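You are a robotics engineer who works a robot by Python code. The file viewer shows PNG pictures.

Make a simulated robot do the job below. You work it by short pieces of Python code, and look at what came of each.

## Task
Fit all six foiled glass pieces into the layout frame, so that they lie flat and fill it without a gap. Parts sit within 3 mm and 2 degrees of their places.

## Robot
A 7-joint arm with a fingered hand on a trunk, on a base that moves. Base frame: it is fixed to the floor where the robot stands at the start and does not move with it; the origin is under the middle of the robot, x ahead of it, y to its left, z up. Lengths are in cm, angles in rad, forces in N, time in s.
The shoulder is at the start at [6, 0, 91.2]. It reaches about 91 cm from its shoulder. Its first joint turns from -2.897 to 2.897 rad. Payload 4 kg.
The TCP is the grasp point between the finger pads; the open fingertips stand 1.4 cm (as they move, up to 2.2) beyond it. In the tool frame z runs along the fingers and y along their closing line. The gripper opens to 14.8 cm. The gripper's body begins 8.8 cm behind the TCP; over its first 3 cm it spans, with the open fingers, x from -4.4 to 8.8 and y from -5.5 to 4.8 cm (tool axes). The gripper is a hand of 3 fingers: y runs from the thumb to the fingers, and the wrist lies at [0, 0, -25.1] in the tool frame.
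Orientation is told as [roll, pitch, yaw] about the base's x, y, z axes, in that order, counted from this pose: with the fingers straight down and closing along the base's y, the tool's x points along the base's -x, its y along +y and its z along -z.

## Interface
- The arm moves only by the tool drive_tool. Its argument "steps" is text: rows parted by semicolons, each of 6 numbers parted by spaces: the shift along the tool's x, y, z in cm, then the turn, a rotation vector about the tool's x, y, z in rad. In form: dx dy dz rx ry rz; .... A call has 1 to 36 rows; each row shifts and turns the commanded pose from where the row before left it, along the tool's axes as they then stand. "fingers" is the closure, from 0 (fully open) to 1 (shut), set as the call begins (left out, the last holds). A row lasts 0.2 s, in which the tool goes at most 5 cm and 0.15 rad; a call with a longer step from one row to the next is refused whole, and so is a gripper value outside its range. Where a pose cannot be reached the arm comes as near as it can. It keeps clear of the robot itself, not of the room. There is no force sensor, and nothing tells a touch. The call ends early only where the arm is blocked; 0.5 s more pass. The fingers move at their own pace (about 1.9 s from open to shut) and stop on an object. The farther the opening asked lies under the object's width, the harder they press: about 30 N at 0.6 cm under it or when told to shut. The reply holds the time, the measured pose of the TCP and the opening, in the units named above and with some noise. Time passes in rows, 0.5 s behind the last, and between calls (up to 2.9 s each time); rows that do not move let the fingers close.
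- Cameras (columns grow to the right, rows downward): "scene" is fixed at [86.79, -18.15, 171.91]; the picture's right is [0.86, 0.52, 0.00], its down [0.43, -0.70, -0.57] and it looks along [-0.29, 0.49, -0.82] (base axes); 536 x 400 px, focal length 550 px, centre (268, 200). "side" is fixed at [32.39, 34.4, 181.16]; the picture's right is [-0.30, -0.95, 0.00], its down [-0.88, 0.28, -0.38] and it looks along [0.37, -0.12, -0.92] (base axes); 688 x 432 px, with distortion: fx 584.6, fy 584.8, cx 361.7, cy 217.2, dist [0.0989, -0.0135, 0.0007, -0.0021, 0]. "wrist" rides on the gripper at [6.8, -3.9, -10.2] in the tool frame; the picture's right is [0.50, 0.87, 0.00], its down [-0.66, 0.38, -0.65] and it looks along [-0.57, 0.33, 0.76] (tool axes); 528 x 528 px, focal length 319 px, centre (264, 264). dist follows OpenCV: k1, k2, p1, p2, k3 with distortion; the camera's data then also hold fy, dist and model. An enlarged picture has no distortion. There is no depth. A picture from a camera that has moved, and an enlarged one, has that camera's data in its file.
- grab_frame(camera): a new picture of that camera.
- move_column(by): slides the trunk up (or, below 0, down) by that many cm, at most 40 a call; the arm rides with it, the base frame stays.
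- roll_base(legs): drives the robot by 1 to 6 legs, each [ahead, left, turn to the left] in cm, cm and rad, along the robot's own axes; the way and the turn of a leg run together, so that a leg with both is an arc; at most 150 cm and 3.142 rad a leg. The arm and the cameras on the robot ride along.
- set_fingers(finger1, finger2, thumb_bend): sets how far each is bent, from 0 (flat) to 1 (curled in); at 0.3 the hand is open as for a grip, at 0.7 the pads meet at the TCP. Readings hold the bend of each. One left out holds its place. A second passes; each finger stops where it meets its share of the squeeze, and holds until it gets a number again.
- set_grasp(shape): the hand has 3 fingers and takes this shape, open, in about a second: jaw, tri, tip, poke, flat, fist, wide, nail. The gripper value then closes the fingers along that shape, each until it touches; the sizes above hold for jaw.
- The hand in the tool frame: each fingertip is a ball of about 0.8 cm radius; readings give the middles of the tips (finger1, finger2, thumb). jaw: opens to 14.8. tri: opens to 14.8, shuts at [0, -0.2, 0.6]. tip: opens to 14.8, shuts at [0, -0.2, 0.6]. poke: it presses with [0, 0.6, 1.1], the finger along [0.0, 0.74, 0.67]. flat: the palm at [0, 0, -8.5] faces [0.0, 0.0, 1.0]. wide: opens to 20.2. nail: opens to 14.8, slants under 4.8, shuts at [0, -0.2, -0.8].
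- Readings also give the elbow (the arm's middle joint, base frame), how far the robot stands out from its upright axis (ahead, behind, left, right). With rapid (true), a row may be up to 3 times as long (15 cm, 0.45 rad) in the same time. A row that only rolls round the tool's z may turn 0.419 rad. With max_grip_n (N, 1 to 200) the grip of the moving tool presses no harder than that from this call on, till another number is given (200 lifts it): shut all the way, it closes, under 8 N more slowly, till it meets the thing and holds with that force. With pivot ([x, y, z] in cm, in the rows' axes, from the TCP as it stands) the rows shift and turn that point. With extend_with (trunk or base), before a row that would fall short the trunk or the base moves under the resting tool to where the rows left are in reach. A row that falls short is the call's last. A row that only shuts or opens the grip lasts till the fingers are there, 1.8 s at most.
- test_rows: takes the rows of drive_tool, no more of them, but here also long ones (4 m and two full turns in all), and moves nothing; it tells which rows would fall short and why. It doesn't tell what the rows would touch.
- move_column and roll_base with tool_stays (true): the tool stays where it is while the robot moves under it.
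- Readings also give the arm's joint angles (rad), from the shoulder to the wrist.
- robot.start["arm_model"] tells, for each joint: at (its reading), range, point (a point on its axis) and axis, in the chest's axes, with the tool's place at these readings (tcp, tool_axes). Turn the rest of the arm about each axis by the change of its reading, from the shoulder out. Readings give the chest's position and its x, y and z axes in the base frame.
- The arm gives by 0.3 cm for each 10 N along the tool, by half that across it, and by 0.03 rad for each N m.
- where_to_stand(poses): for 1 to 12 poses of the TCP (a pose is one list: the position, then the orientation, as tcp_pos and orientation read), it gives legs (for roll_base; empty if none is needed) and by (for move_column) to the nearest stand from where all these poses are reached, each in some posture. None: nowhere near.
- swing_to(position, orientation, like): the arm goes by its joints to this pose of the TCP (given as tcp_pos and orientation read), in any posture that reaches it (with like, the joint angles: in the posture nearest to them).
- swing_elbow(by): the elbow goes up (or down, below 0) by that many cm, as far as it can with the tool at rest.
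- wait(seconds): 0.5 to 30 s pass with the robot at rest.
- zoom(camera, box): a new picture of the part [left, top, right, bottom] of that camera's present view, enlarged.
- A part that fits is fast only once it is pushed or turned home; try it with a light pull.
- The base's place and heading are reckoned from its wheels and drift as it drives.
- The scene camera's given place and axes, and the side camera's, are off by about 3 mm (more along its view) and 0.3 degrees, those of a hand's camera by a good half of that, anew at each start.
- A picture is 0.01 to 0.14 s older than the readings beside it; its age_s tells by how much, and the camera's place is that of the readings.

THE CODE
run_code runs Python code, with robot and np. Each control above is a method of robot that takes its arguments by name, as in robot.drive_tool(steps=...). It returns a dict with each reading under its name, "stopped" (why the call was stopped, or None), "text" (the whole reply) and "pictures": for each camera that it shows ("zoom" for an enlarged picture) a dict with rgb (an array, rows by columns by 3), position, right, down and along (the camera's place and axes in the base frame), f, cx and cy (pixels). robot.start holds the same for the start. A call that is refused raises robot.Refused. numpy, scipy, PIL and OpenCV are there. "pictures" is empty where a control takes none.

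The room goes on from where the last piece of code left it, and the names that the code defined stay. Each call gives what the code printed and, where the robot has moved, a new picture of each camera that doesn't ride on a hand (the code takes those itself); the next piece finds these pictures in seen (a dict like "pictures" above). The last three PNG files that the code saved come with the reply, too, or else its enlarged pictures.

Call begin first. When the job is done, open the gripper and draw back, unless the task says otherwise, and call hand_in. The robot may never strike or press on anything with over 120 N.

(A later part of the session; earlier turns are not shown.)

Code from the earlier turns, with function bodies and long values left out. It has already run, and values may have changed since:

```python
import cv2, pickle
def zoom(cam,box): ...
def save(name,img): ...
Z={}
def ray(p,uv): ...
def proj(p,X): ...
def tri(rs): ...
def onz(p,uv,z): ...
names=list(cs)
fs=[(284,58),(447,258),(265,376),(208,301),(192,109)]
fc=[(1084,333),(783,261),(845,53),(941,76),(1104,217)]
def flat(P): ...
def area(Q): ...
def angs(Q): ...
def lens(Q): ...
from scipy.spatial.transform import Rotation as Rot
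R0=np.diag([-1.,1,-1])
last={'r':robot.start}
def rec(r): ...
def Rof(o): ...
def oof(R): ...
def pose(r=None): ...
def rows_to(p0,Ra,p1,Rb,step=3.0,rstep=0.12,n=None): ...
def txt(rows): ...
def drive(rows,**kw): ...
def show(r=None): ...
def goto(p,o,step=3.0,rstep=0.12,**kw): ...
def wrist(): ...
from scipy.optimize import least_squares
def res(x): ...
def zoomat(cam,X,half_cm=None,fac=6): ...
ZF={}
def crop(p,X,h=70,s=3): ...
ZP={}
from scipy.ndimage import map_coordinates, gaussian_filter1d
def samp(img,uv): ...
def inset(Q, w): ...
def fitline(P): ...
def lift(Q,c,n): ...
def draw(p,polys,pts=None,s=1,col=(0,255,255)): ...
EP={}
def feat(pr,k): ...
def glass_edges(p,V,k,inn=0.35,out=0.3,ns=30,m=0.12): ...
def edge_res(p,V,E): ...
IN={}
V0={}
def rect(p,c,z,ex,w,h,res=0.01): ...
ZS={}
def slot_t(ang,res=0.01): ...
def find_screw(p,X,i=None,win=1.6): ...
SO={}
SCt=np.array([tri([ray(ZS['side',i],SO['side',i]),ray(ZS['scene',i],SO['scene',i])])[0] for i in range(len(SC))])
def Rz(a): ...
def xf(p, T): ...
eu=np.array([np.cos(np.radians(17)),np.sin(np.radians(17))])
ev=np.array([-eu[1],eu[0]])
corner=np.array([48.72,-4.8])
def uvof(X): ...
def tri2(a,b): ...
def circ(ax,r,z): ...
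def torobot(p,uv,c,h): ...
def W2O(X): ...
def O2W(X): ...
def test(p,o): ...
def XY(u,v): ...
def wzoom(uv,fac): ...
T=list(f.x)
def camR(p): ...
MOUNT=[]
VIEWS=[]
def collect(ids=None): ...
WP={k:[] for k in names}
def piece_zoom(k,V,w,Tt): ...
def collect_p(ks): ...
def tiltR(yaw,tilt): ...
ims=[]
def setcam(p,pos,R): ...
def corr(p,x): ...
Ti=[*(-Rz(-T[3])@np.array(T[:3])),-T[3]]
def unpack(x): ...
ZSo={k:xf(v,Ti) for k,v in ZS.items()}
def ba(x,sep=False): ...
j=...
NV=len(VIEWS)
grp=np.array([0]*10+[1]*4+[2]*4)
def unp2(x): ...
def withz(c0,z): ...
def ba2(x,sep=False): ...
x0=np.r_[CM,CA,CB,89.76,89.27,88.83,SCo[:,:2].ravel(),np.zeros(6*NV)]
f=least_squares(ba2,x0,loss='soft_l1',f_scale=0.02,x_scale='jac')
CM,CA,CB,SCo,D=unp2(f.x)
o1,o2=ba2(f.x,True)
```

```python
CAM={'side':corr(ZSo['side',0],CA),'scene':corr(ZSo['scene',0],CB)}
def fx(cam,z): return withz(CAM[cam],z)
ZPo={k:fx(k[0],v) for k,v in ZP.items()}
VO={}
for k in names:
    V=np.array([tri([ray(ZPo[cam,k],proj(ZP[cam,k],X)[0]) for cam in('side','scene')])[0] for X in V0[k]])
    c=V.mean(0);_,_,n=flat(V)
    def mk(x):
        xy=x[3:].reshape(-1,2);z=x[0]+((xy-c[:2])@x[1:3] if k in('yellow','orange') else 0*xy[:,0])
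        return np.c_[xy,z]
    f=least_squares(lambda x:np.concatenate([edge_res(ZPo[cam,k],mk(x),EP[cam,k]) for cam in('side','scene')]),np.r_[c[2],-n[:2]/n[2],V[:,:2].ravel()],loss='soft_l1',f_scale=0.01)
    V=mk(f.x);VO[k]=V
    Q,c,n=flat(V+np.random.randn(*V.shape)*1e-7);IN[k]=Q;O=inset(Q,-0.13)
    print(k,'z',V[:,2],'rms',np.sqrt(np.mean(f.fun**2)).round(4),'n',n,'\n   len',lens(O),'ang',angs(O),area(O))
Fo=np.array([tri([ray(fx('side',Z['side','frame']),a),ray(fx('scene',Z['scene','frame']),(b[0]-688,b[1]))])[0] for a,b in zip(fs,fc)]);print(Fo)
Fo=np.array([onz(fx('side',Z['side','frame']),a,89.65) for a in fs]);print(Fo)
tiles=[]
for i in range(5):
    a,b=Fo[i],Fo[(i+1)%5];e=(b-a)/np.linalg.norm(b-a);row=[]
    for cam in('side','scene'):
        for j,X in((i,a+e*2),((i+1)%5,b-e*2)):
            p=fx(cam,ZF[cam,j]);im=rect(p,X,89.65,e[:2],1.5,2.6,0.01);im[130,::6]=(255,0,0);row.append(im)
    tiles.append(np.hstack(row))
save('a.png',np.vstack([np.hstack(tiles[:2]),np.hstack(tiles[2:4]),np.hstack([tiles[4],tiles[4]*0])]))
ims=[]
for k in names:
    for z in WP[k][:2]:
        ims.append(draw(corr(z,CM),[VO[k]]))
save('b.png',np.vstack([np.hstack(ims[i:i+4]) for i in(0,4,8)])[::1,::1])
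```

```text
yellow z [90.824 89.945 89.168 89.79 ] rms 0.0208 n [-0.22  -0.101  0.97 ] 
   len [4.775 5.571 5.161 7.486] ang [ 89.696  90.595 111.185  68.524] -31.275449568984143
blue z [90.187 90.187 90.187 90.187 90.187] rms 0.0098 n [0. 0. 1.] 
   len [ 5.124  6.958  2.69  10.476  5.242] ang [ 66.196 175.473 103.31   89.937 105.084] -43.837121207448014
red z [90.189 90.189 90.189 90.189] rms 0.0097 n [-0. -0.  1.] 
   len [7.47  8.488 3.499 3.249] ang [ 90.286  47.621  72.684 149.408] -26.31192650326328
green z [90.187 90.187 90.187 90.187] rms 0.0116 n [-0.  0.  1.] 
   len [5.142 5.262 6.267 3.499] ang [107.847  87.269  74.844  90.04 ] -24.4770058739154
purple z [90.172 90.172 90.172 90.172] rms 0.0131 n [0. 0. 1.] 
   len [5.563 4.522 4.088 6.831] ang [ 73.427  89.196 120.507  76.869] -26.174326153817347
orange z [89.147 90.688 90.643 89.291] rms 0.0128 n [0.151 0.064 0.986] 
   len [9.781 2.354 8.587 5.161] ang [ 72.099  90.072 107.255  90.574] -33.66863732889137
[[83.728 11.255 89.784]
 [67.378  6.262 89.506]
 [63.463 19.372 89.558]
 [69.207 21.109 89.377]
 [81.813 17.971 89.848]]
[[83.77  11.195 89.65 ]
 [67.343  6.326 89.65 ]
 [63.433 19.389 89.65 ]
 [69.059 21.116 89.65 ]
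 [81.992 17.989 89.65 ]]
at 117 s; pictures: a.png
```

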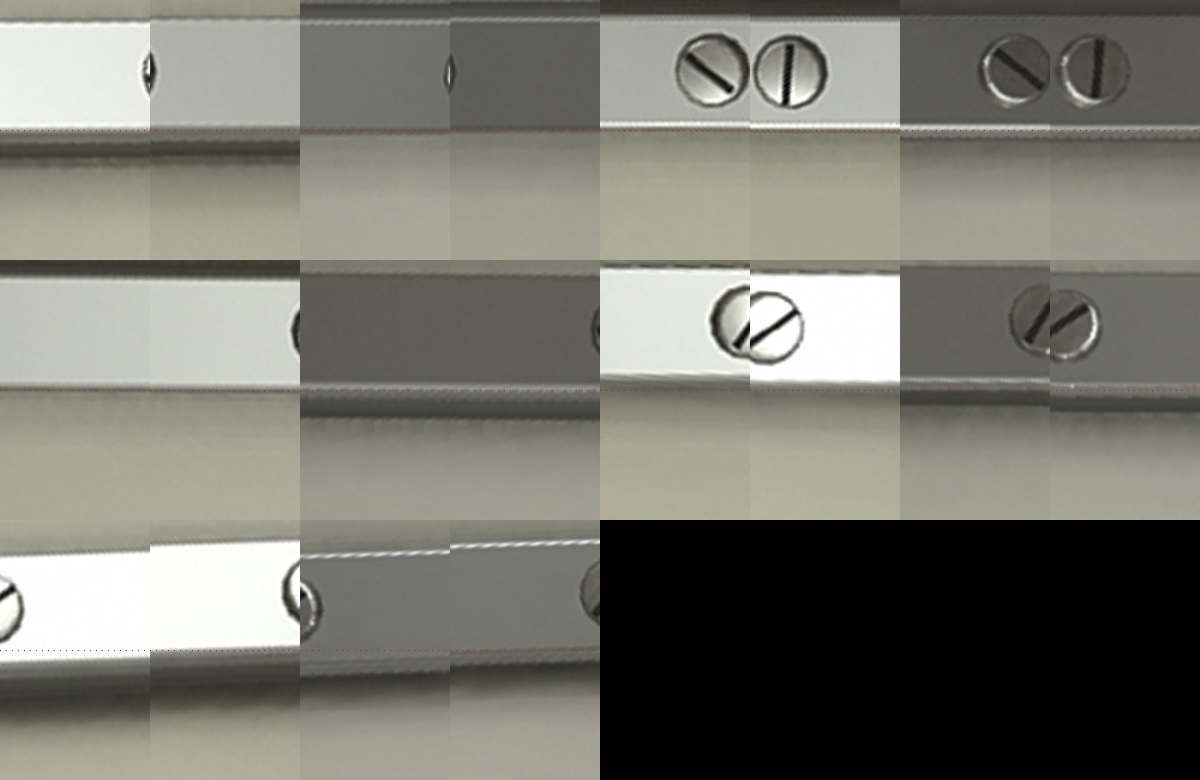

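```python
def inter(a,b,c,d):
    t=np.linalg.solve(np.c_[b-a,c-d],c-a);return a+t[0]*(b-a)
S2=SCo[:,:2];L=[(9,0),(1,2),(3,4),(5,6),(7,8)]
FM=np.array([inter(S2[L[i][0]],S2[L[i][1]],S2[L[(i+1)%5][0]],S2[L[(i+1)%5][1]]) for i in range(5)])
FR=inset(FM,0.6);print(FR,lens(FR),angs(FR))
def centroid(Q):
    x,y=Q[:,0],Q[:,1];cr=x*np.roll(y,-1)-np.roll(x,-1)*y
    return np.array([((x+np.roll(x,-1))*cr).sum(),((y+np.roll(y,-1))*cr).sum()])/(3*cr.sum())
FW=0.14
for k in names:
    IN[k]=IN[k]-centroid(inset(IN[k],-FW))
OUT={k:inset(IN[k],-FW) for k in names}
def R2(a): return np.array([[np.cos(a),-np.sin(a)],[np.sin(a),np.cos(a)]])
def place(Q,x): return Q@R2(x[2]).T+np.array(x[:2])
# frame edges: 0 AB,1 BC,2 CD,3 DE,4 EA
toF=[('blue',3,0),('green',2,0),('green',3,1),('orange',0,1),('orange',1,2),('red',2,2),('red',3,3),('yellow',0,3),('purple',1,3),('purple',2,4),('blue',2,4)]
toP=[('yellow',3,'red',0),('yellow',1,'purple',0),('yellow',2,'blue',0),('purple',3,'blue',1),('blue',4,'green',1),('green',0,'orange',3),('orange',2,'red',1)]
def sd(P,Q,j):
    a,b=Q[j],Q[(j+1)%len(Q)];d=(b-a)/np.linalg.norm(b-a);return (P-a)@np.array([-d[1],d[0]])  # outward for clockwise
def ends(Q,j): return Q[[j,(j+1)%len(Q)]]
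def gaps(X):
    Pl={k:place(OUT[k],X[k]) for k in X}
    return [((k,'F%d'%e),-sd(ends(Pl[k],j),FR,e)) for k,j,e in toF if k in X],[((k,l),sd(ends(Pl[k],j),Pl[l],m)) for k,j,l,m in toP if k in X and l in X]
def ang2(v): return np.arctan2(v[1],v[0])
init={}
for k,j,e,vi,pt in [('blue',3,0,3,FR[0]),('green',2,0,3,FR[1]),('orange',0,1,1,FR[2]),('red',2,2,3,FR[3]),('purple',1,3,2,FR[4]),('yellow',0,3,0,FR[3]+(FR[4]-FR[3])*3.4/13)]:
    Q=OUT[k];a=ang2(FR[(e+1)%5]-FR[e])-ang2(Q[(j+1)%len(Q)]-Q[j]);init[k]=np.r_[pt-R2(a)@Q[vi],a]
def lay(x):
    X={k:x[2+3*i:5+3*i] for i,k in enumerate(names)};a,b=gaps(X)
    return np.r_[np.concatenate([g for _,g in a])-x[0],np.concatenate([g for _,g in b])-x[1]]
f=least_squares(lay,np.r_[0.1,0.1,np.concatenate([init[k] for k in names])]);print('gaps',f.x[:2],f.fun.std())
TG={k:f.x[2+3*i:5+3*i] for i,k in enumerate(names)}
for g in sum(gaps(TG),[]): print(g)
print(TG)
COL={'yellow':(200,180,0),'blue':(40,80,200),'red':(200,30,30),'green':(30,150,40),'purple':(130,50,170),'orange':(230,110,20)}
def plan_img(X,extra=None,s=40):
    im=np.full((int(19*s),int(23*s),3),230,np.uint8)
    def px(P):
        P=np.atleast_2d(P)-corner;return np.round(np.c_[(P@eu-18)*s,(21.5-P@ev)*s]).astype(np.int32)
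    cv2.polylines(im,[px(FR)],True,(0,0,0),1);cv2.polylines(im,[px(inset(FR,-1.2))],True,(0,0,0),1)
    for q in S2[:10]: cv2.circle(im,tuple(px(q)[0].tolist()),int(0.37*s),(0,0,0),1)
    for k in X:
        Pq=place(OUT[k],X[k]);cv2.fillPoly(im,[px(Pq)],COL[k])
        for i,q in enumerate(place(OUT[k]*0.8,X[k])): cv2.putText(im,str(i),tuple(px(q)[0].tolist()),0,0.5,(255,255,255),1)
    for q,r_,c in (extra or []): cv2.circle(im,tuple(px(q)[0].tolist()),int(r_*s),c,2)
    return im
save('a.png',plan_img(TG))
save('b.png',cv2.resize(np.vstack([np.hstack(ims[i:i+4]) for i in(0,4,8)]),None,fx=0.7,fy=0.7,interpolation=cv2.INTER_AREA))
```

```text
[[83.765 11.243]
 [67.347  6.34 ]
 [63.436 19.415]
 [69.281 21.158]
 [81.724 18.072]] [17.135 13.647  6.1   12.82   7.127] [ 89.989  90.023  89.952 149.467 120.57 ]
gaps [0.153 0.046] 0.0064958870354185775
(('blue', 'F0'), array([0.16 , 0.165]))
(('green', 'F0'), array([0.143, 0.146]))
(('green', 'F1'), array([0.158, 0.158]))
(('orange', 'F1'), array([0.145, 0.148]))
(('orange', 'F2'), array([0.147, 0.143]))
(('red', 'F2'), array([0.162, 0.158]))
(('red', 'F3'), array([0.144, 0.144]))
(('yellow', 'F3'), array([0.161, 0.158]))
(('purple', 'F3'), array([0.154, 0.16 ]))
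(('purple', 'F4'), array([0.145, 0.155]))
(('blue', 'F4'), array([0.154, 0.152]))
(('yellow', 'red'), array([0.052, 0.043]))
(('yellow', 'purple'), array([0.041, 0.049]))
(('yellow', 'blue'), array([0.054, 0.053]))
(('purple', 'blue'), array([0.05 , 0.049]))
(('blue', 'green'), array([0.045, 0.052]))
(('green', 'orange'), array([0.035, 0.039]))
(('orange', 'red'), array([0.042, 0.043]))
{'yellow': array([73.961, 16.431,  1.834]), 'blue': array([77.088, 11.609, -2.901]), 'red': array([69.659, 18.008,  1.407]), 'green': array([69.726,  9.405, -3.62 ]), 'purple': array([79.218, 15.981, -2.27 ]), 'orange': array([66.864, 14.998,  4.734])}
at 117 s; pictures: a.png, b.png
```

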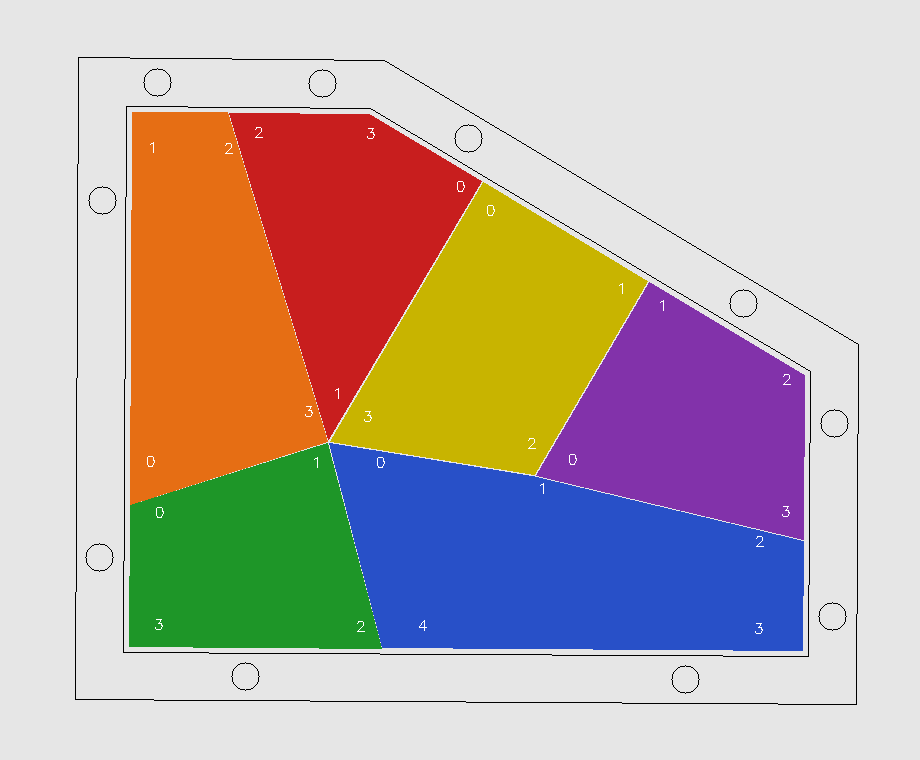

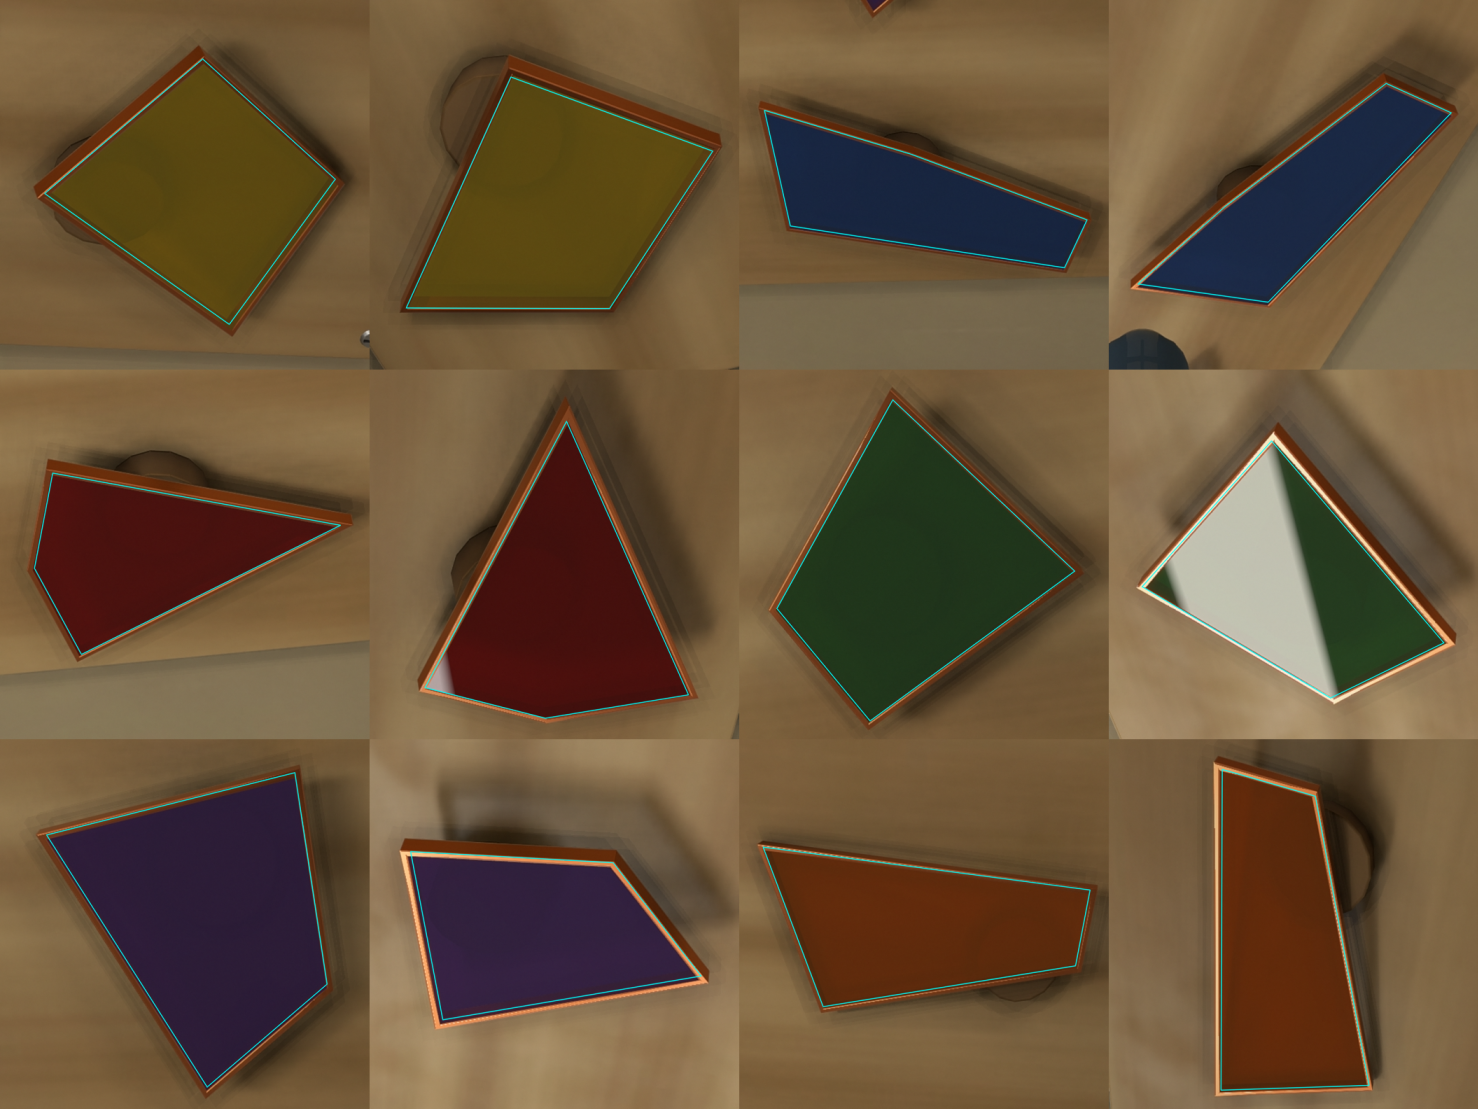

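```python
# pose of a piece: 3D rotation Rp and centre cp of the top face
def fitpose(Q,V):
    A=np.c_[Q,np.zeros(len(Q))];ca,cv_=A.mean(0),V.mean(0)
    u,s,vt=np.linalg.svd((V-cv_).T@(A-ca));R=u@np.diag([1,1,np.linalg.det(u@vt)])@vt
    return R,cv_-R@ca
PP={k:fitpose(IN[k],VO[k]) for k in names}
def P3(Q,pz): return np.c_[Q,np.zeros(len(Q))]@pz[0].T+pz[1]
# finger directions for hand yaw psi (seen from above): finger1 psi+150, finger2 psi+30, thumb psi-90
FA=np.radians([150,30,-90])
import itertools
def grips(k,RB=0.78,marg=0.6):
    Q=OUT[k];n=len(Q);d=np.roll(Q,-1,0)-Q;Ls=np.linalg.norm(d,axis=1);d=d/Ls[:,None];N=np.c_[-d[:,1],d[:,0]];c0=(N*Q).sum(1)+RB
    out=[]
    for es in itertools.product(range(n),repeat=3):
        if len(set(es))<3: continue
        for th in np.radians(np.arange(0,120,1.0)):
            U=np.c_[np.cos(th+FA),np.sin(th+FA)];cs_=(N[list(es)]*U).sum(1)
            if cs_.min()<0.7: continue
            x=np.linalg.solve(np.c_[N[list(es)],cs_],c0[list(es)]);B=x[:2]+x[2]*U
            t=np.array([(B[i]-Q[e])@d[e] for i,e in enumerate(es)]);mg=np.minimum(t,Ls[list(es)]-t).min()
            if mg<marg: continue
            C=B-RB*N[list(es)];bary=np.linalg.solve(np.r_[C.T,[[1,1,1]]],[0,0,1])
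            # smallest friction angle at which three contact forces meet in one point
            def fa(p):
                v=C-p;v/=np.linalg.norm(v,axis=1)[:,None];return np.degrees(np.arccos(np.clip((v*N[list(es)]).sum(1),-1,1)))
            out.append(dict(es=es,th=th,c=x[:2],r=x[2],mis=np.degrees(np.arccos(np.clip(cs_,-1,1))),mg=mg,bary=bary,B=B))
    return out
GR={}
for k in names:
    G=grips(k);GR[k]=G;best={}
    for g in G:
        key=tuple(sorted(g['es']))
        if key not in best or g['mis'].max()<best[key]['mis'].max(): best[key]=g
    for key,g in best.items():
        print(k,g['es'],'th',round(np.degrees(g['th'])),'c',g['c'].round(2),'r',g['r'].round(2),'mis',g['mis'].round(),'mg',g['mg'].round(2),'bary',g['bary'].round(2),'ballz',P3(g['B'],PP[k])[:,2].round(2))
```

```text
yellow (2, 3, 1) th 1 c [-0.43  0.11] r 3.67 mis [22. 30. 29.] mg 1.89 bary [0.29 0.36 0.35] ballz [89.34 90.75 89.51]
yellow (1, 3, 0) th 61 c [ 0.29 -0.31] r 3.68 mis [31. 30.  0.] mg 0.83 bary [0.32 0.38 0.3 ] ballz [89.1  90.34 90.51]
blue (2, 3, 1) th 26 c [-4.02  0.32] r 2.95 mis [ 7. 37. 36.] mg 1.23 bary [-0.66  0.84  0.82] ballz [90.19 90.19 90.19]
red (0, 1, 3) th 94 c [ 0.46 -0.09] r 3.17 mis [22.  9.  9.] mg 0.64 bary [0.38 0.39 0.22] ballz [90.19 90.19 90.19]
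red (1, 2, 0) th 0 c [0.57 0.13] r 3.18 mis [17.  4.  4.] mg 0.61 bary [0.45 0.2  0.35] ballz [90.19 90.19 90.19]
green (1, 2, 0) th 83 c [-0.06 -0.21] r 3.21 mis [ 6. 21. 21.] mg 1.48 bary [0.33 0.35 0.32] ballz [90.19 90.19 90.19]
green (2, 3, 0) th 27 c [-0.02  0.13] r 3.8 mis [43. 13. 35.] mg 0.66 bary [0.28 0.38 0.34] ballz [90.19 90.19 90.19]
purple (1, 2, 3) th 89 c [-0.    0.19] r 3.98 mis [33. 28. 44.] mg 0.7 bary [0.36 0.36 0.28] ballz [90.17 90.17 90.17]
purple (1, 3, 0) th 35 c [-0.06 -0.15] r 3.36 mis [21. 22.  8.] mg 0.76 bary [0.3  0.35 0.35] ballz [90.17 90.17 90.17]
orange (0, 2, 3) th 114 c [1.44 0.7 ] r 3.17 mis [21. 21.  9.] mg 2.52 bary [ 0.53  0.5  -0.03] ballz [89.84 89.86 89.07]
orange (1, 2, 0) th 54 c [-2.78 -1.18] r 2.89 mis [ 9. 39. 39.] mg 1.05 bary [-0.4   0.67  0.73] ballz [90.82 90.12 90.1 ]
at 117 s; pictures: none, as the robot has not moved
```

```python
MP=np.mean([m[0] for m in MOUNT],0);MR=Rot.from_matrix([m[1] for m in MOUNT]).mean().as_matrix()
def tool_from(w):
    Rt=camR(w)@MR.T;return np.array(w['position'])-Rt@MP,Rt
def pose(r=None):
    return tool_from(wrist())
def clo(r): return (8.2-r)/7.5
def tips(): 
    p,R=pose();return np.array(last['r']['fingertips'])@R.T+p
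def sphere(p,X,r=0.8):
    d=X-p['position'];L=np.linalg.norm(d);d/=L;a=np.cross(d,[0.3,0.2,1]);a/=np.linalg.norm(a);b=np.cross(d,a)
    t=np.linspace(0,2*np.pi,40)[:,None];return X-d*r*r/L+r*np.sqrt(1-r*r/L/L)*(np.cos(t)*a+np.sin(t)*b)
def fzoom(cam,X,fac=6):
    return fx(cam,zoomat(cam,O2W(X),fac=fac))
def wz(X,fac):
    w=corr(wrist(),CM);return corr(wzoom(proj(w,X)[0],fac),CM)
def pickg(k,es_set):
    G=[g for g in GR[k] if set(g['es'])==set(es_set)];return min(G,key=lambda g:g['mis'].max())
def hand_for(pz,g,psi,h):
    # tool pose for a piece pose pz; psi is the hand yaw in the piece frame
    return pz[0]@np.r_[g['c'],h+0.6]+pz[1],pz[0]@Rof([0,0,psi])
g=pickg('green',(0,1,2));psi=g['th']-2*np.pi/3
p,R=hand_for(PP['green'],g,psi,0.1);print(p,oof(R))
goto([70,36,100],[0,0,1.0],rstep=0.14)
goto(p+[0,0,6],R,rstep=0.14,fingers=clo(g['r']+0.8))
goto(p+[0,0,2.5],R,step=1.5);rec(robot.wait(seconds=0.5));show()
print(pose()[0],oof(pose()[1]))
tp=tips();print(tp)
a=wz(p+[0,0,1],1.7);b=fzoom('side',p+[0,0,2],5);c=fzoom('scene',p+[0,0,2],5)
save('a.png',draw(a,[sphere(a,X) for X in tp]+[VO['green']],s=2))
save('b.png',draw(b,[sphere(b,X) for X in tp]+[VO['green']],s=2))
save('c.png',draw(c,[sphere(c,X) for X in tp]+[VO['green']],s=2))
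```

```text
[81.622 36.531 90.887] [ 0.     0.    -0.646]
{'time_s': 123.8, 'tcp_pos': [81.56, 36.3, 93.38], 'orientation': [-0.002, -0.005, -0.645], 'width': 6.46, 'bend': [0.53, 0.52, 0.52], 'fingertips': [[3.49, 1.93, 0.6], [-3.46, 1.98, 0.59], [-0.04, -4.01, 0.56]], 'joint angles': [0.091, 0.698, -0.25, 1.524, 0.197, 0.949, 0.541], 'robot x, y, heading': [85.22, -21.65, 1.866], 'trunk travel left (down, up)': [-54.6, 4.4]}
[81.652 36.287 93.453] [-0.006 -0.003 -0.643]
[[80.016 39.92  92.829]
 [85.608 35.792 92.862]
 [79.279 33.05  92.919]]
at 124 s; pictures: scene, side, a.png, b.png, c.png
```

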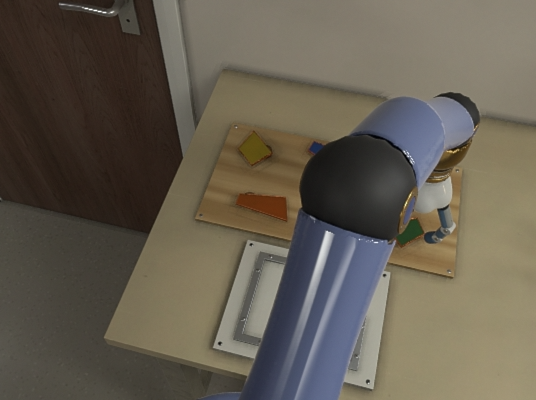

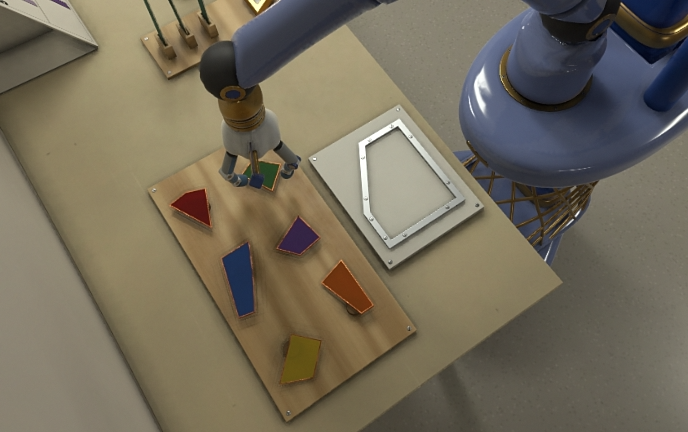

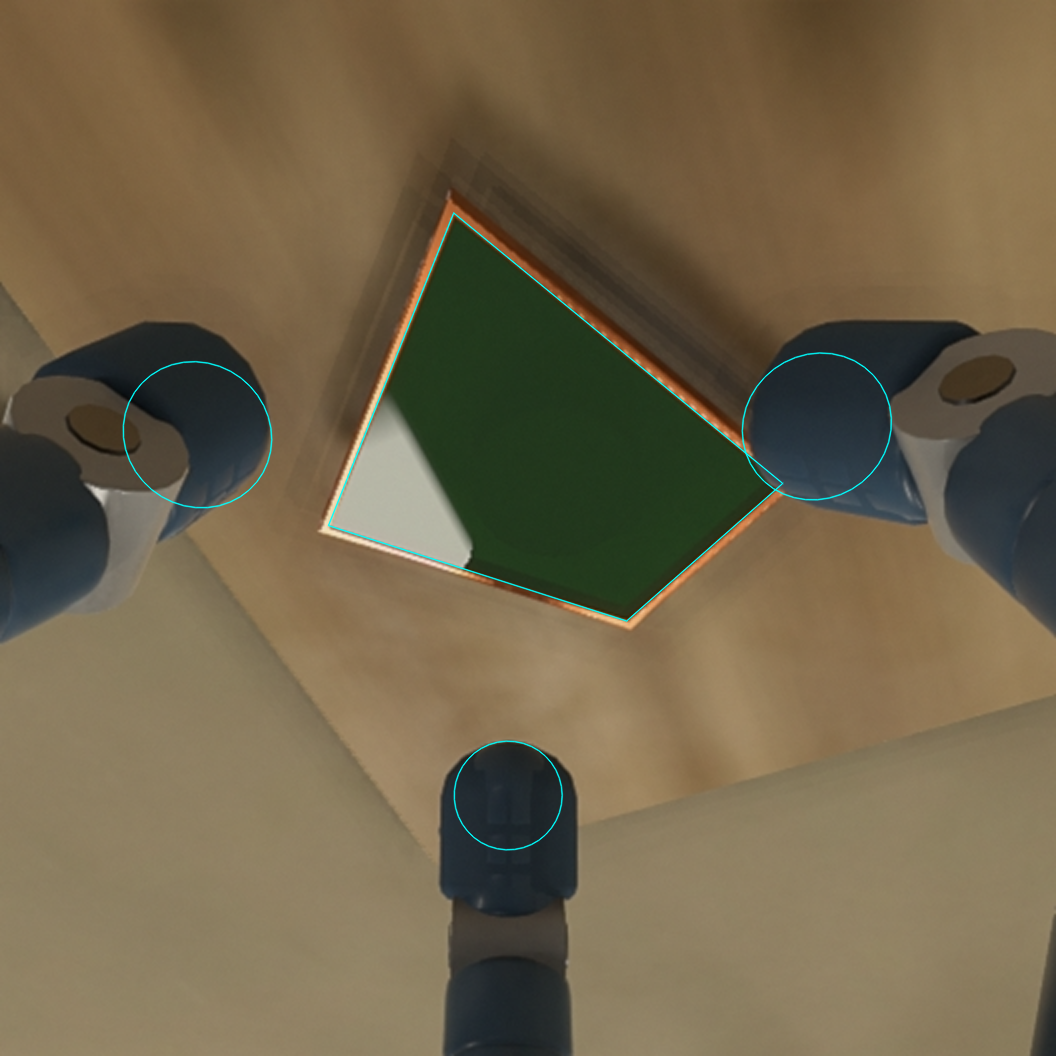

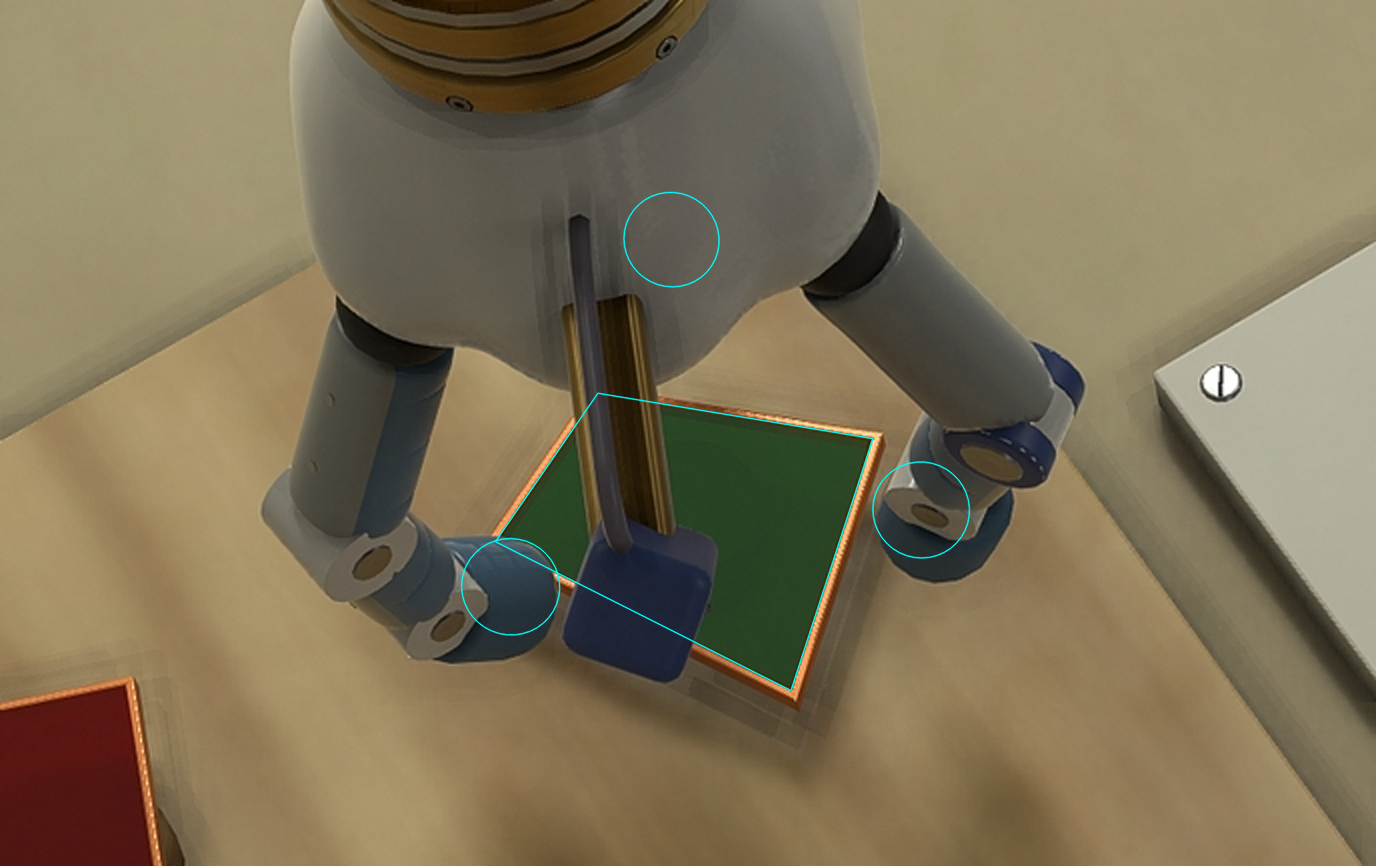

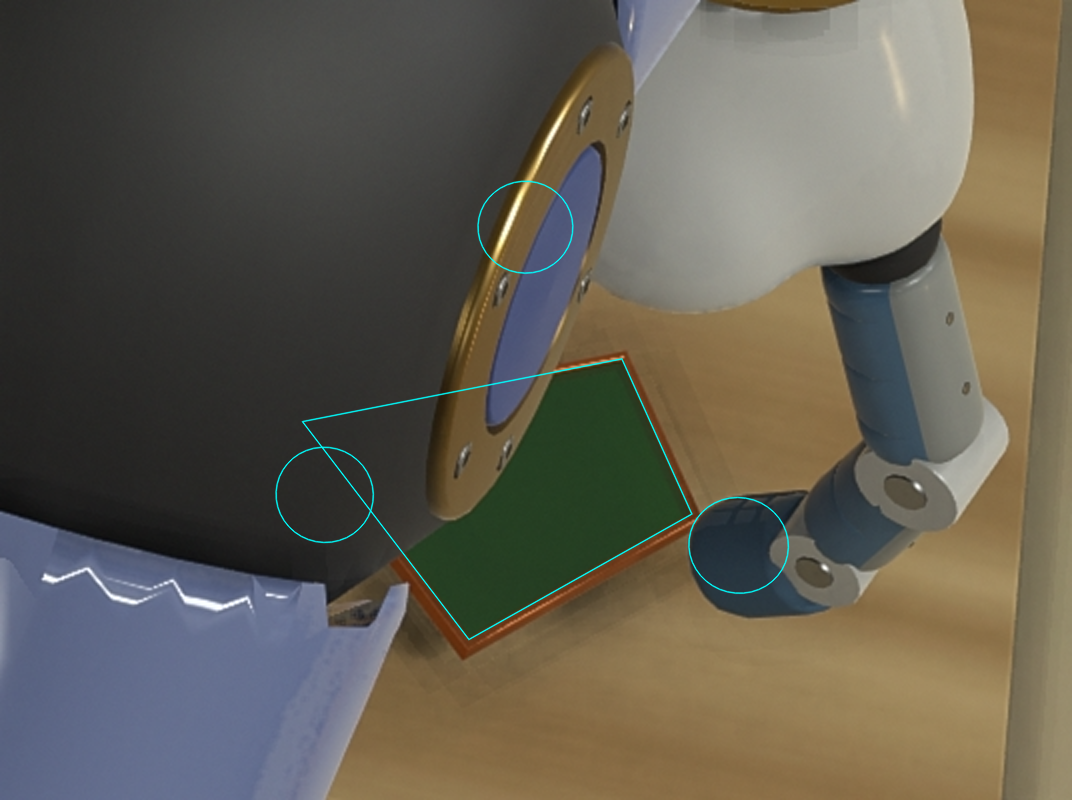

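```python
def screws_wrist(w,ids=range(14),thr=0.4):
    c=corr(w,CM);ob={}
    for i in ids:
        X=SCo[i];d=X-c['position'];dist=np.linalg.norm(d)
        if d@c['along']<3 or dist>32 or -d[2]/dist<0.45: continue
        uv=proj(c,X)[0]
        if not(14<uv[0]<514 and 14<uv[1]<430): continue
        z=wzoom(uv,min(6,max(2.0,dist/6)));zz=corr(z,CM)
        q,_,s,Y=find_screw(zz,X,i,win=1.3)
        if s>thr: ob[i]=np.array([264+(q[0]-z['cx'])*w['f']/z['f'],264+(q[1]-z['cy'])*w['f']/z['f']])
    return ob
def wpose(verbose=False,ids=range(14)):
    # wrist camera correction from screws; returns raw picture and total correction
    w=wrist();ob=screws_wrist(w,ids);ii=list(ob)
    if not ii: return w,CM.copy(),0
    def rs(x):
        c=corr(w,CM+x);d=np.linalg.norm(SCo[ii]-c['position'],axis=1)
        return np.r_[((proj(c,SCo[ii])-np.array([ob[i] for i in ii]))*d[:,None]/w['f']).ravel(),x[:3]*0.007/0.05,x[3:]*0.007/0.0013]
    f=least_squares(rs,np.zeros(6),loss='cauchy',f_scale=0.03,x_scale=[1,1,1,.02,.02,.02])
    if verbose: print('pnp',ii,np.abs(f.fun[:-6]).reshape(-1,2).max(1).round(3),f.x)
    return w,CM+f.x,len(ii)
def tool_true(w,x):
    c=corr(w,x);Rm=MR@Rot.from_rotvec(CM[3:]).as_matrix();Rt=camR(c)@Rm.T
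    return c['position']-Rt@(MP+MR@CM[:3]),Rt
def servo(p,R,tol=0.06,n=3,**kw):
    for i in range(n):
        p0,Ra=pose()
        if np.linalg.norm(p0-p)<tol and np.linalg.norm(Rot.from_matrix(Ra.T@R).as_rotvec())<0.004: break
        drive(rows_to(p0,Ra,np.array(p,float),R,1.0,0.05)+[[0]*6],**kw)
    return pose()
def rel(d,rot=(0,0,0),step=1.0,hold=1,**kw):
    p0,Ra=pose();Rb=Rot.from_rotvec(rot).as_matrix()@Ra
    return drive(rows_to(p0,Ra,p0+np.array(d,float),Rb,step,0.05)+[[0]*6]*hold,**kw)
rel([0,0,4],step=2)
Rt=Rof([0,0,2.02]);pc=np.array([72.5,13.5,91.4])
goto(pc+[0,0,5],Rt,rstep=0.14,fingers=clo(3.2))
goto(pc+[0,0,1],Rt,step=1.5);servo(pc,Rt)
ref=None
for j in range(10):
    w,x,n=wpose(j==0);pt,Rr=tool_true(w,x);r=last['r']
    print(j,'true',pt,oof(Rr),'cam',pose()[0][2].round(2),'read',r['tcp_pos'][2],np.array(r['fingertips'])[:,2],np.hypot(*np.array(r['fingertips'])[:,:2].T).round(2))
    if j in(0,9): save('ab'[j//9]+'.png',wzoom((264,240),1.7)['rgb'])
    if j<9: rel([0,0,-0.1])
rel([0,0,1.5])
```

```text
pnp [2, 4, 6, 7, 8] [0.007 0.018 0.006 0.005 0.003] [ 0.007  0.027  0.03   0.001  0.001 -0.   ]
0 true [72.384 13.533 91.573] [-0.002  0.006  2.012] cam 91.59 read 91.57 [0.51 0.57 0.58] [3.22 3.21 3.28]
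1 true [72.371 13.547 91.436] [-0.001  0.006  2.013] cam 91.37 read 91.45 [0.51 0.57 0.58] [3.22 3.21 3.28]
2 true [72.373 13.539 91.441] [-0.001  0.006  2.013] cam 91.38 read 91.46 [0.51 0.57 0.58] [3.22 3.21 3.28]
3 true [72.416 13.455 91.316] [-0.002  0.006  2.013] cam 91.24 read 91.26 [0.51 0.57 0.58] [3.22 3.21 3.28]
4 true [72.505 13.502 91.2  ] [-0.002  0.006  2.013] cam 91.08 read 91.15 [0.51 0.57 0.58] [3.22 3.21 3.28]
5 true [72.498 13.499 91.066] [-0.002  0.007  2.012] cam 91.03 read 90.95 [0.51 0.57 0.58] [3.22 3.21 3.28]
6 true [72.488 13.491 90.947] [-0.002  0.006  2.012] cam 90.91 read 90.95 [0.51 0.57 0.58] [3.22 3.21 3.28]
7 true [72.487 13.497 90.828] [-0.     0.007  2.013] cam 90.76 read 90.76 [0.51 0.57 0.58] [3.22 3.21 3.28]
8 true [72.381 13.438 90.807] [-0.002  0.007  2.013] cam 90.78 read 90.75 [0.51 0.57 0.58] [3.22 3.21 3.28]
9 true [72.448 13.483 90.735] [-0.001  0.006  2.013] cam 90.76 read 90.76 [0.51 0.6  0.58] [3.22 3.35 3.28]
at 138 s; pictures: scene, side, a.png, b.png
```

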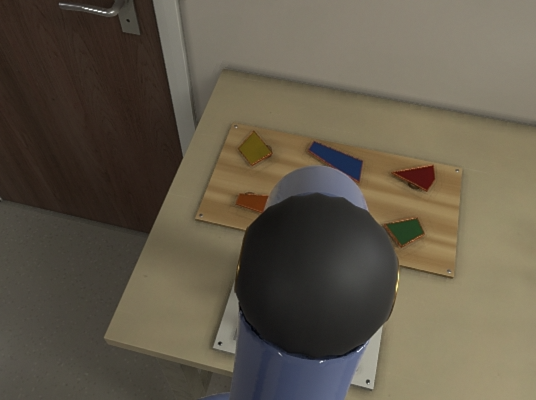

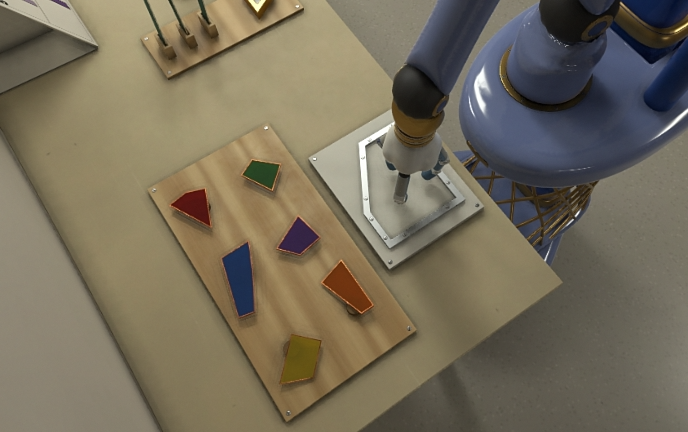

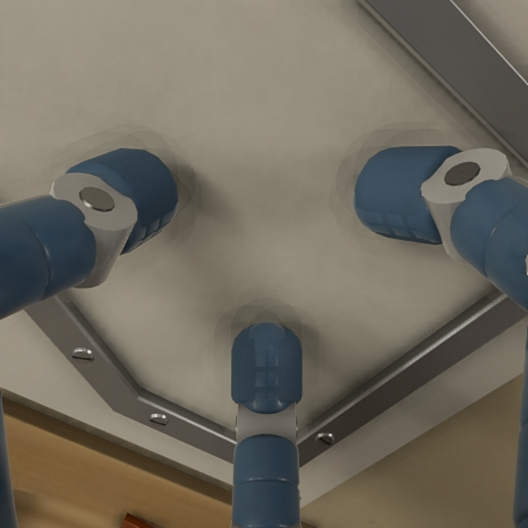

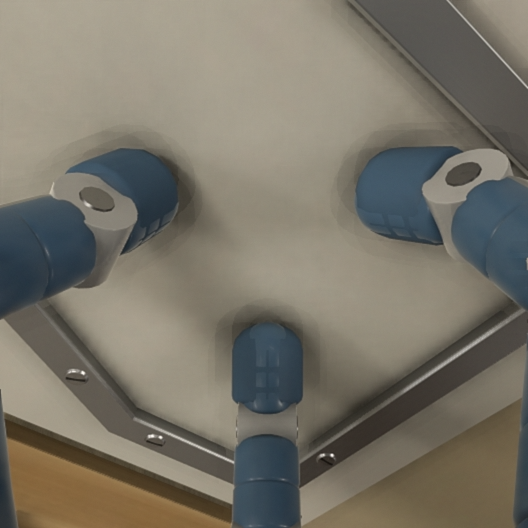

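```python
def hand_for(pz,g,psi,h):
    return pz[0]@np.r_[g['c'],h+0.65]+pz[1],pz[0]@Rof([0,0,psi])
def fit_piece(k,pics,pz0,dof=6,iters=3,inn=0.35,out=0.3,prior=None,verbose=False):
    # fit the pose of piece k to the glass edge in the pictures
    R,c=pz0[0].copy(),pz0[1].copy()
    def mk(x):
        y=np.zeros(6)
        if dof==6:y=x
        elif dof==3:y[[0,1,5]]=x
        elif dof==4:y[[0,1,2,5]]=x
        return Rot.from_rotvec(y[3:]).as_matrix()@R,c+y[:3]
    for it in range(iters):
        V=P3(IN[k],(R,c));Es=[]
        for p in pics:
            E=glass_edges2(p,V,k,inn if it==0 else 0.2,out if it==0 else 0.12);Es.append(E)
        def rs(x):
            V=P3(IN[k],mk(x));o=[edge_res(p,V,E) for p,E in zip(pics,Es)]
            o.append(x*0.003)
            return np.concatenate(o)
        f=least_squares(rs,np.zeros(dof),loss='cauchy',f_scale=0.05 if it==0 else 0.015,x_scale='jac');R,c=mk(f.x)
    info=dict(n=[[len(e) for e in E] for E in Es],med=round(float(np.median(np.abs(f.fun))),4))
    if verbose: print(k,info)
    return (R,c),Es,info
def isglass(c,k):
    r,g,b=c[...,0]+1,c[...,1]+1,c[...,2]+1
    return {'green':(g>1.2*r)&(g>1.2*b),'blue':(b>1.9*r)&(b>1.5*g),'red':(r>2.8*g)&(r>2.3*b)&(g<1.5*b),'purple':(b>1.35*g)&(r>1.15*g),
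            'yellow':(g>0.68*r)&(g<1.05*r)&(b<0.42*g),'orange':(r>1.75*g)&(g>1.9*b)}[k]
def glass_edges2(p,V,k,inn=0.35,out=0.3,ns=30,m=0.1):
    img=p['rgb'];uv=proj(p,V);cen=uv.mean(0);sc=p['f']/np.linalg.norm(V.mean(0)-p['position']);res=[]
    H,W=img.shape[:2];st=max(0.25,sc*0.008)
    for i in range(len(V)):
        a,b=uv[i],uv[(i+1)%len(V)];d=(b-a)/np.linalg.norm(b-a);n=np.array([d[1],-d[0]])
        if n@((a+b)/2-cen)<0:n=-n
        ts=np.arange(-inn*sc-2,out*sc+2,st);pts=[]
        q=a+np.linspace(m,1-m,ns)[:,None]*(b-a)
        G=q[:,None,None,:]+np.array([-1,0,1])[None,:,None,None]*d+ts[None,None,:,None]*n
        PR=samp(img,G).mean(1)
        for qq,pr in zip(q,PR):
            if not(6<qq[0]<W-6 and 6<qq[1]<H-6): continue
            g=np.gradient(gaussian_filter1d(feat(pr,k),3))
            if g.max()<0.4: continue
            j=np.argmax(g>max(0.35*g.max(),0.4))
            while j<len(g)-1 and g[j+1]>g[j]: j+=1
            if not 0<j<len(g)-1: continue
            ji=max(0,j-int(max(2.5,0.06*sc)/st));jo=min(len(g)-1,j+int(max(1.5,0.05*sc)/st))
            if not isglass(pr[ji],k): continue
            co=pr[jo]
            if not(co[0]>1.15*co[1] and co[0]>1.4*co[2]): continue
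            o=0.5*(g[j-1]-g[j+1])/(g[j-1]-2*g[j]+g[j+1]+1e-9)
            pts.append(qq+(ts[j]+o*st)*n)
        res.append(np.array(pts).reshape(-1,2))
    return res
def wview(k,pz,x=None,w=None):
    if w is None: w=wrist()
    if x is None: x=CM
    uv=proj(corr(w,x),P3(OUT[k],pz));lo,hi=uv.min(0),uv.max(0);h=(hi-lo).max()/2+14
    return corr(wzoom((lo+hi)/2,min(6,max(1.0,264/h))),x)
def pinfo(pz):
    R,c=pz;return 'c %s yaw %.2f deg tilt %s deg'%(c.round(3),np.degrees(np.arctan2(R[1,0],R[0,0])),np.degrees(R[:2,2]).round(2))
k='green';g=pickg(k,(0,1,2));psi=g['th']-2*np.pi/3
p,R=hand_for(PP[k],g,psi,0.15)
rel([0,0,3],step=2)
goto(p+[0,0,5],R,rstep=0.14,fingers=clo(g['r']+0.7))
goto(p+[0,0,2.0],R,step=1.5);servo(p+[0,0,1.8],R)
goto(p,R,step=0.6);print(servo(p,R)[0],p)
a=wview(k,PP[k]);pz,Es,info=fit_piece(k,[a],PP[k],dof=4,verbose=True);print(pinfo(pz),pinfo(PP[k]))
save('a.png',draw(a,[],np.vstack(Es[0])))
r=drive([[0]*6]*6,fingers=1.0,max_grip_n=5);show()
b=wview(k,pz);pz2,Es,info=fit_piece(k,[b],pz,dof=6,verbose=True);print(pinfo(pz2))
save('b.png',draw(b,[],np.vstack(Es[0])))
```

```text
[81.679 36.449 90.945] [81.622 36.531 90.987]
green {'n': [[10, 8, 30, 20]], 'med': 0.0013}
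c [81.705 36.838 90.276] yaw -0.06 deg tilt [0. 0.] deg c [81.684 36.741 90.187] yaw -0.00 deg tilt [0. 0.] deg
{'time_s': 150.4, 'tcp_pos': [81.57, 36.45, 90.87], 'orientation': [0.002, -0.006, -0.649], 'width': 4.45, 'bend': [0.58, 0.59, 0.58], 'fingertips': [[2.71, 1.6, 0.62], [-2.68, 1.45, 0.66], [-0.04, -2.88, 0.48]], 'joint angles': [0.079, 0.744, -0.265, 1.538, 0.223, 0.892, 0.529], 'robot x, y, heading': [85.22, -21.65, 1.866], 'trunk travel left (down, up)': [-54.6, 4.4]}
green {'n': [[4, 9, 23, 21]], 'med': 0.0012}
c [81.714 36.795 90.285] yaw -0.76 deg tilt [-0.11  0.27] deg
at 150 s; pictures: scene, side, a.png, b.png
```

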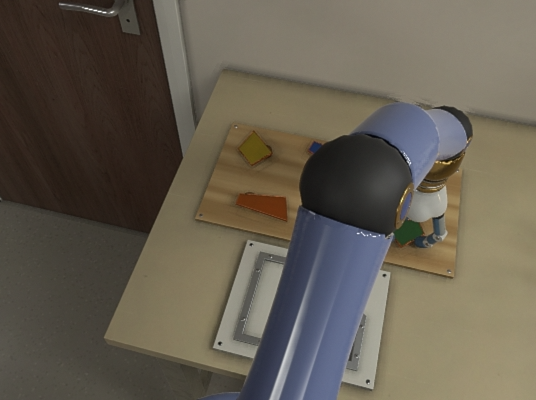

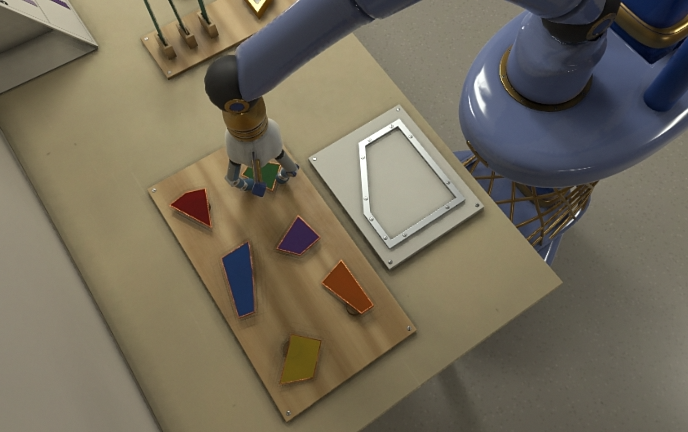

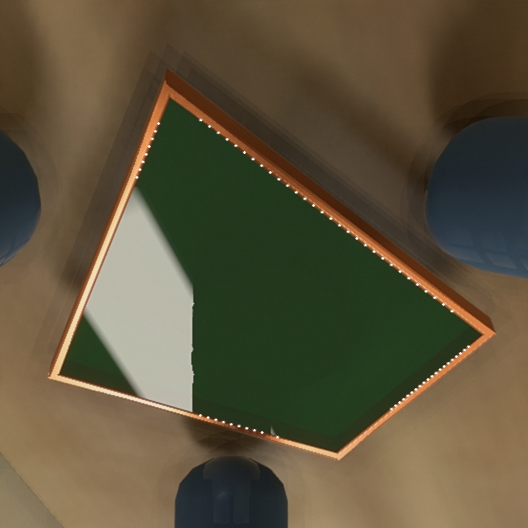

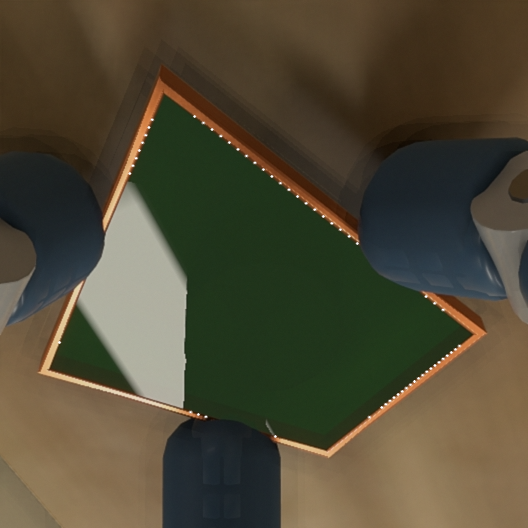

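```python
def inhand(k,rel0,x=None,w=None,dof=6,sv=None):
    if w is None: w=wrist()
    if x is None: x=CM
    pt,Rt=tool_true(w,x)
    pz=(Rt@rel0[0],Rt@rel0[1]+pt)
    a=wview(k,pz,x,w);pz,Es,info=fit_piece(k,[a],pz,dof=dof)
    if sv: save(sv,draw(a,[],np.vstack(Es[0])))
    rl=(Rt.T@pz[0],Rt.T@(pz[1]-pt))
    return rl,pz,info
def rinfo(rl): return 'rel '+pinfo((R0@rl[0],R0@rl[1]))
pt,Rt=tool_true(wrist(),CM);RL=(Rt.T@pz2[0],Rt.T@(pz2[1]-pt));print(rinfo(RL))
rel([0,0,0.5],step=0.25)
for j in range(4):
    RL,pz,info=inhand(k,RL,sv='a.png');print(last['r']['time_s'],rinfo(RL),info,pinfo(pz),last['r']['fingertips'])
    rec(robot.wait(seconds=2))
save('b.png',fzoom('scene',pz[1])['rgb'])
```

```text
rel c [-0.186  0.293 -0.642] yaw 36.41 deg tilt [0.07 0.21] deg
151.1 rel c [-0.223  0.312 -0.638] yaw 36.71 deg tilt [-0.13  0.98] deg {'n': [[6, 10, 23, 23]], 'med': 0.0008} c [81.683 36.717 90.783] yaw -0.43 deg tilt [0.1 1.1] deg [[2.71, 1.6, 0.62], [-2.58, 1.54, 0.64], [-0.04, -2.88, 0.48]]
153.1 rel c [-0.223  0.312 -0.637] yaw 36.71 deg tilt [-0.15  1.  ] deg {'n': [[6, 10, 23, 22]], 'med': 0.0007} c [81.672 36.718 90.763] yaw -0.43 deg tilt [0.1  1.17] deg [[2.71, 1.6, 0.62], [-2.58, 1.54, 0.64], [-0.04, -2.88, 0.48]]
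155.1 rel c [-0.223  0.312 -0.653] yaw 36.51 deg tilt [-0.74  1.38] deg {'n': [[6, 14, 22, 24]], 'med': 0.0008} c [81.672 36.718 90.747] yaw -0.63 deg tilt [-0.14  1.84] deg [[2.64, 1.52, 0.57], [-2.58, 1.54, 0.64], [0.02, -2.94, 0.65]]
157.1 rel c [-0.189  0.355 -0.669] yaw 36.22 deg tilt [0.17 1.84] deg {'n': [[6, 11, 22, 23]], 'med': 0.0008} c [81.725 36.732 90.731] yaw -0.92 deg tilt [0.87 1.65] deg [[2.64, 1.52, 0.57], [-2.67, 1.53, 0.64], [-0.01, -2.8, 0.58]]
at 159 s; pictures: scene, side, a.png, b.png
```

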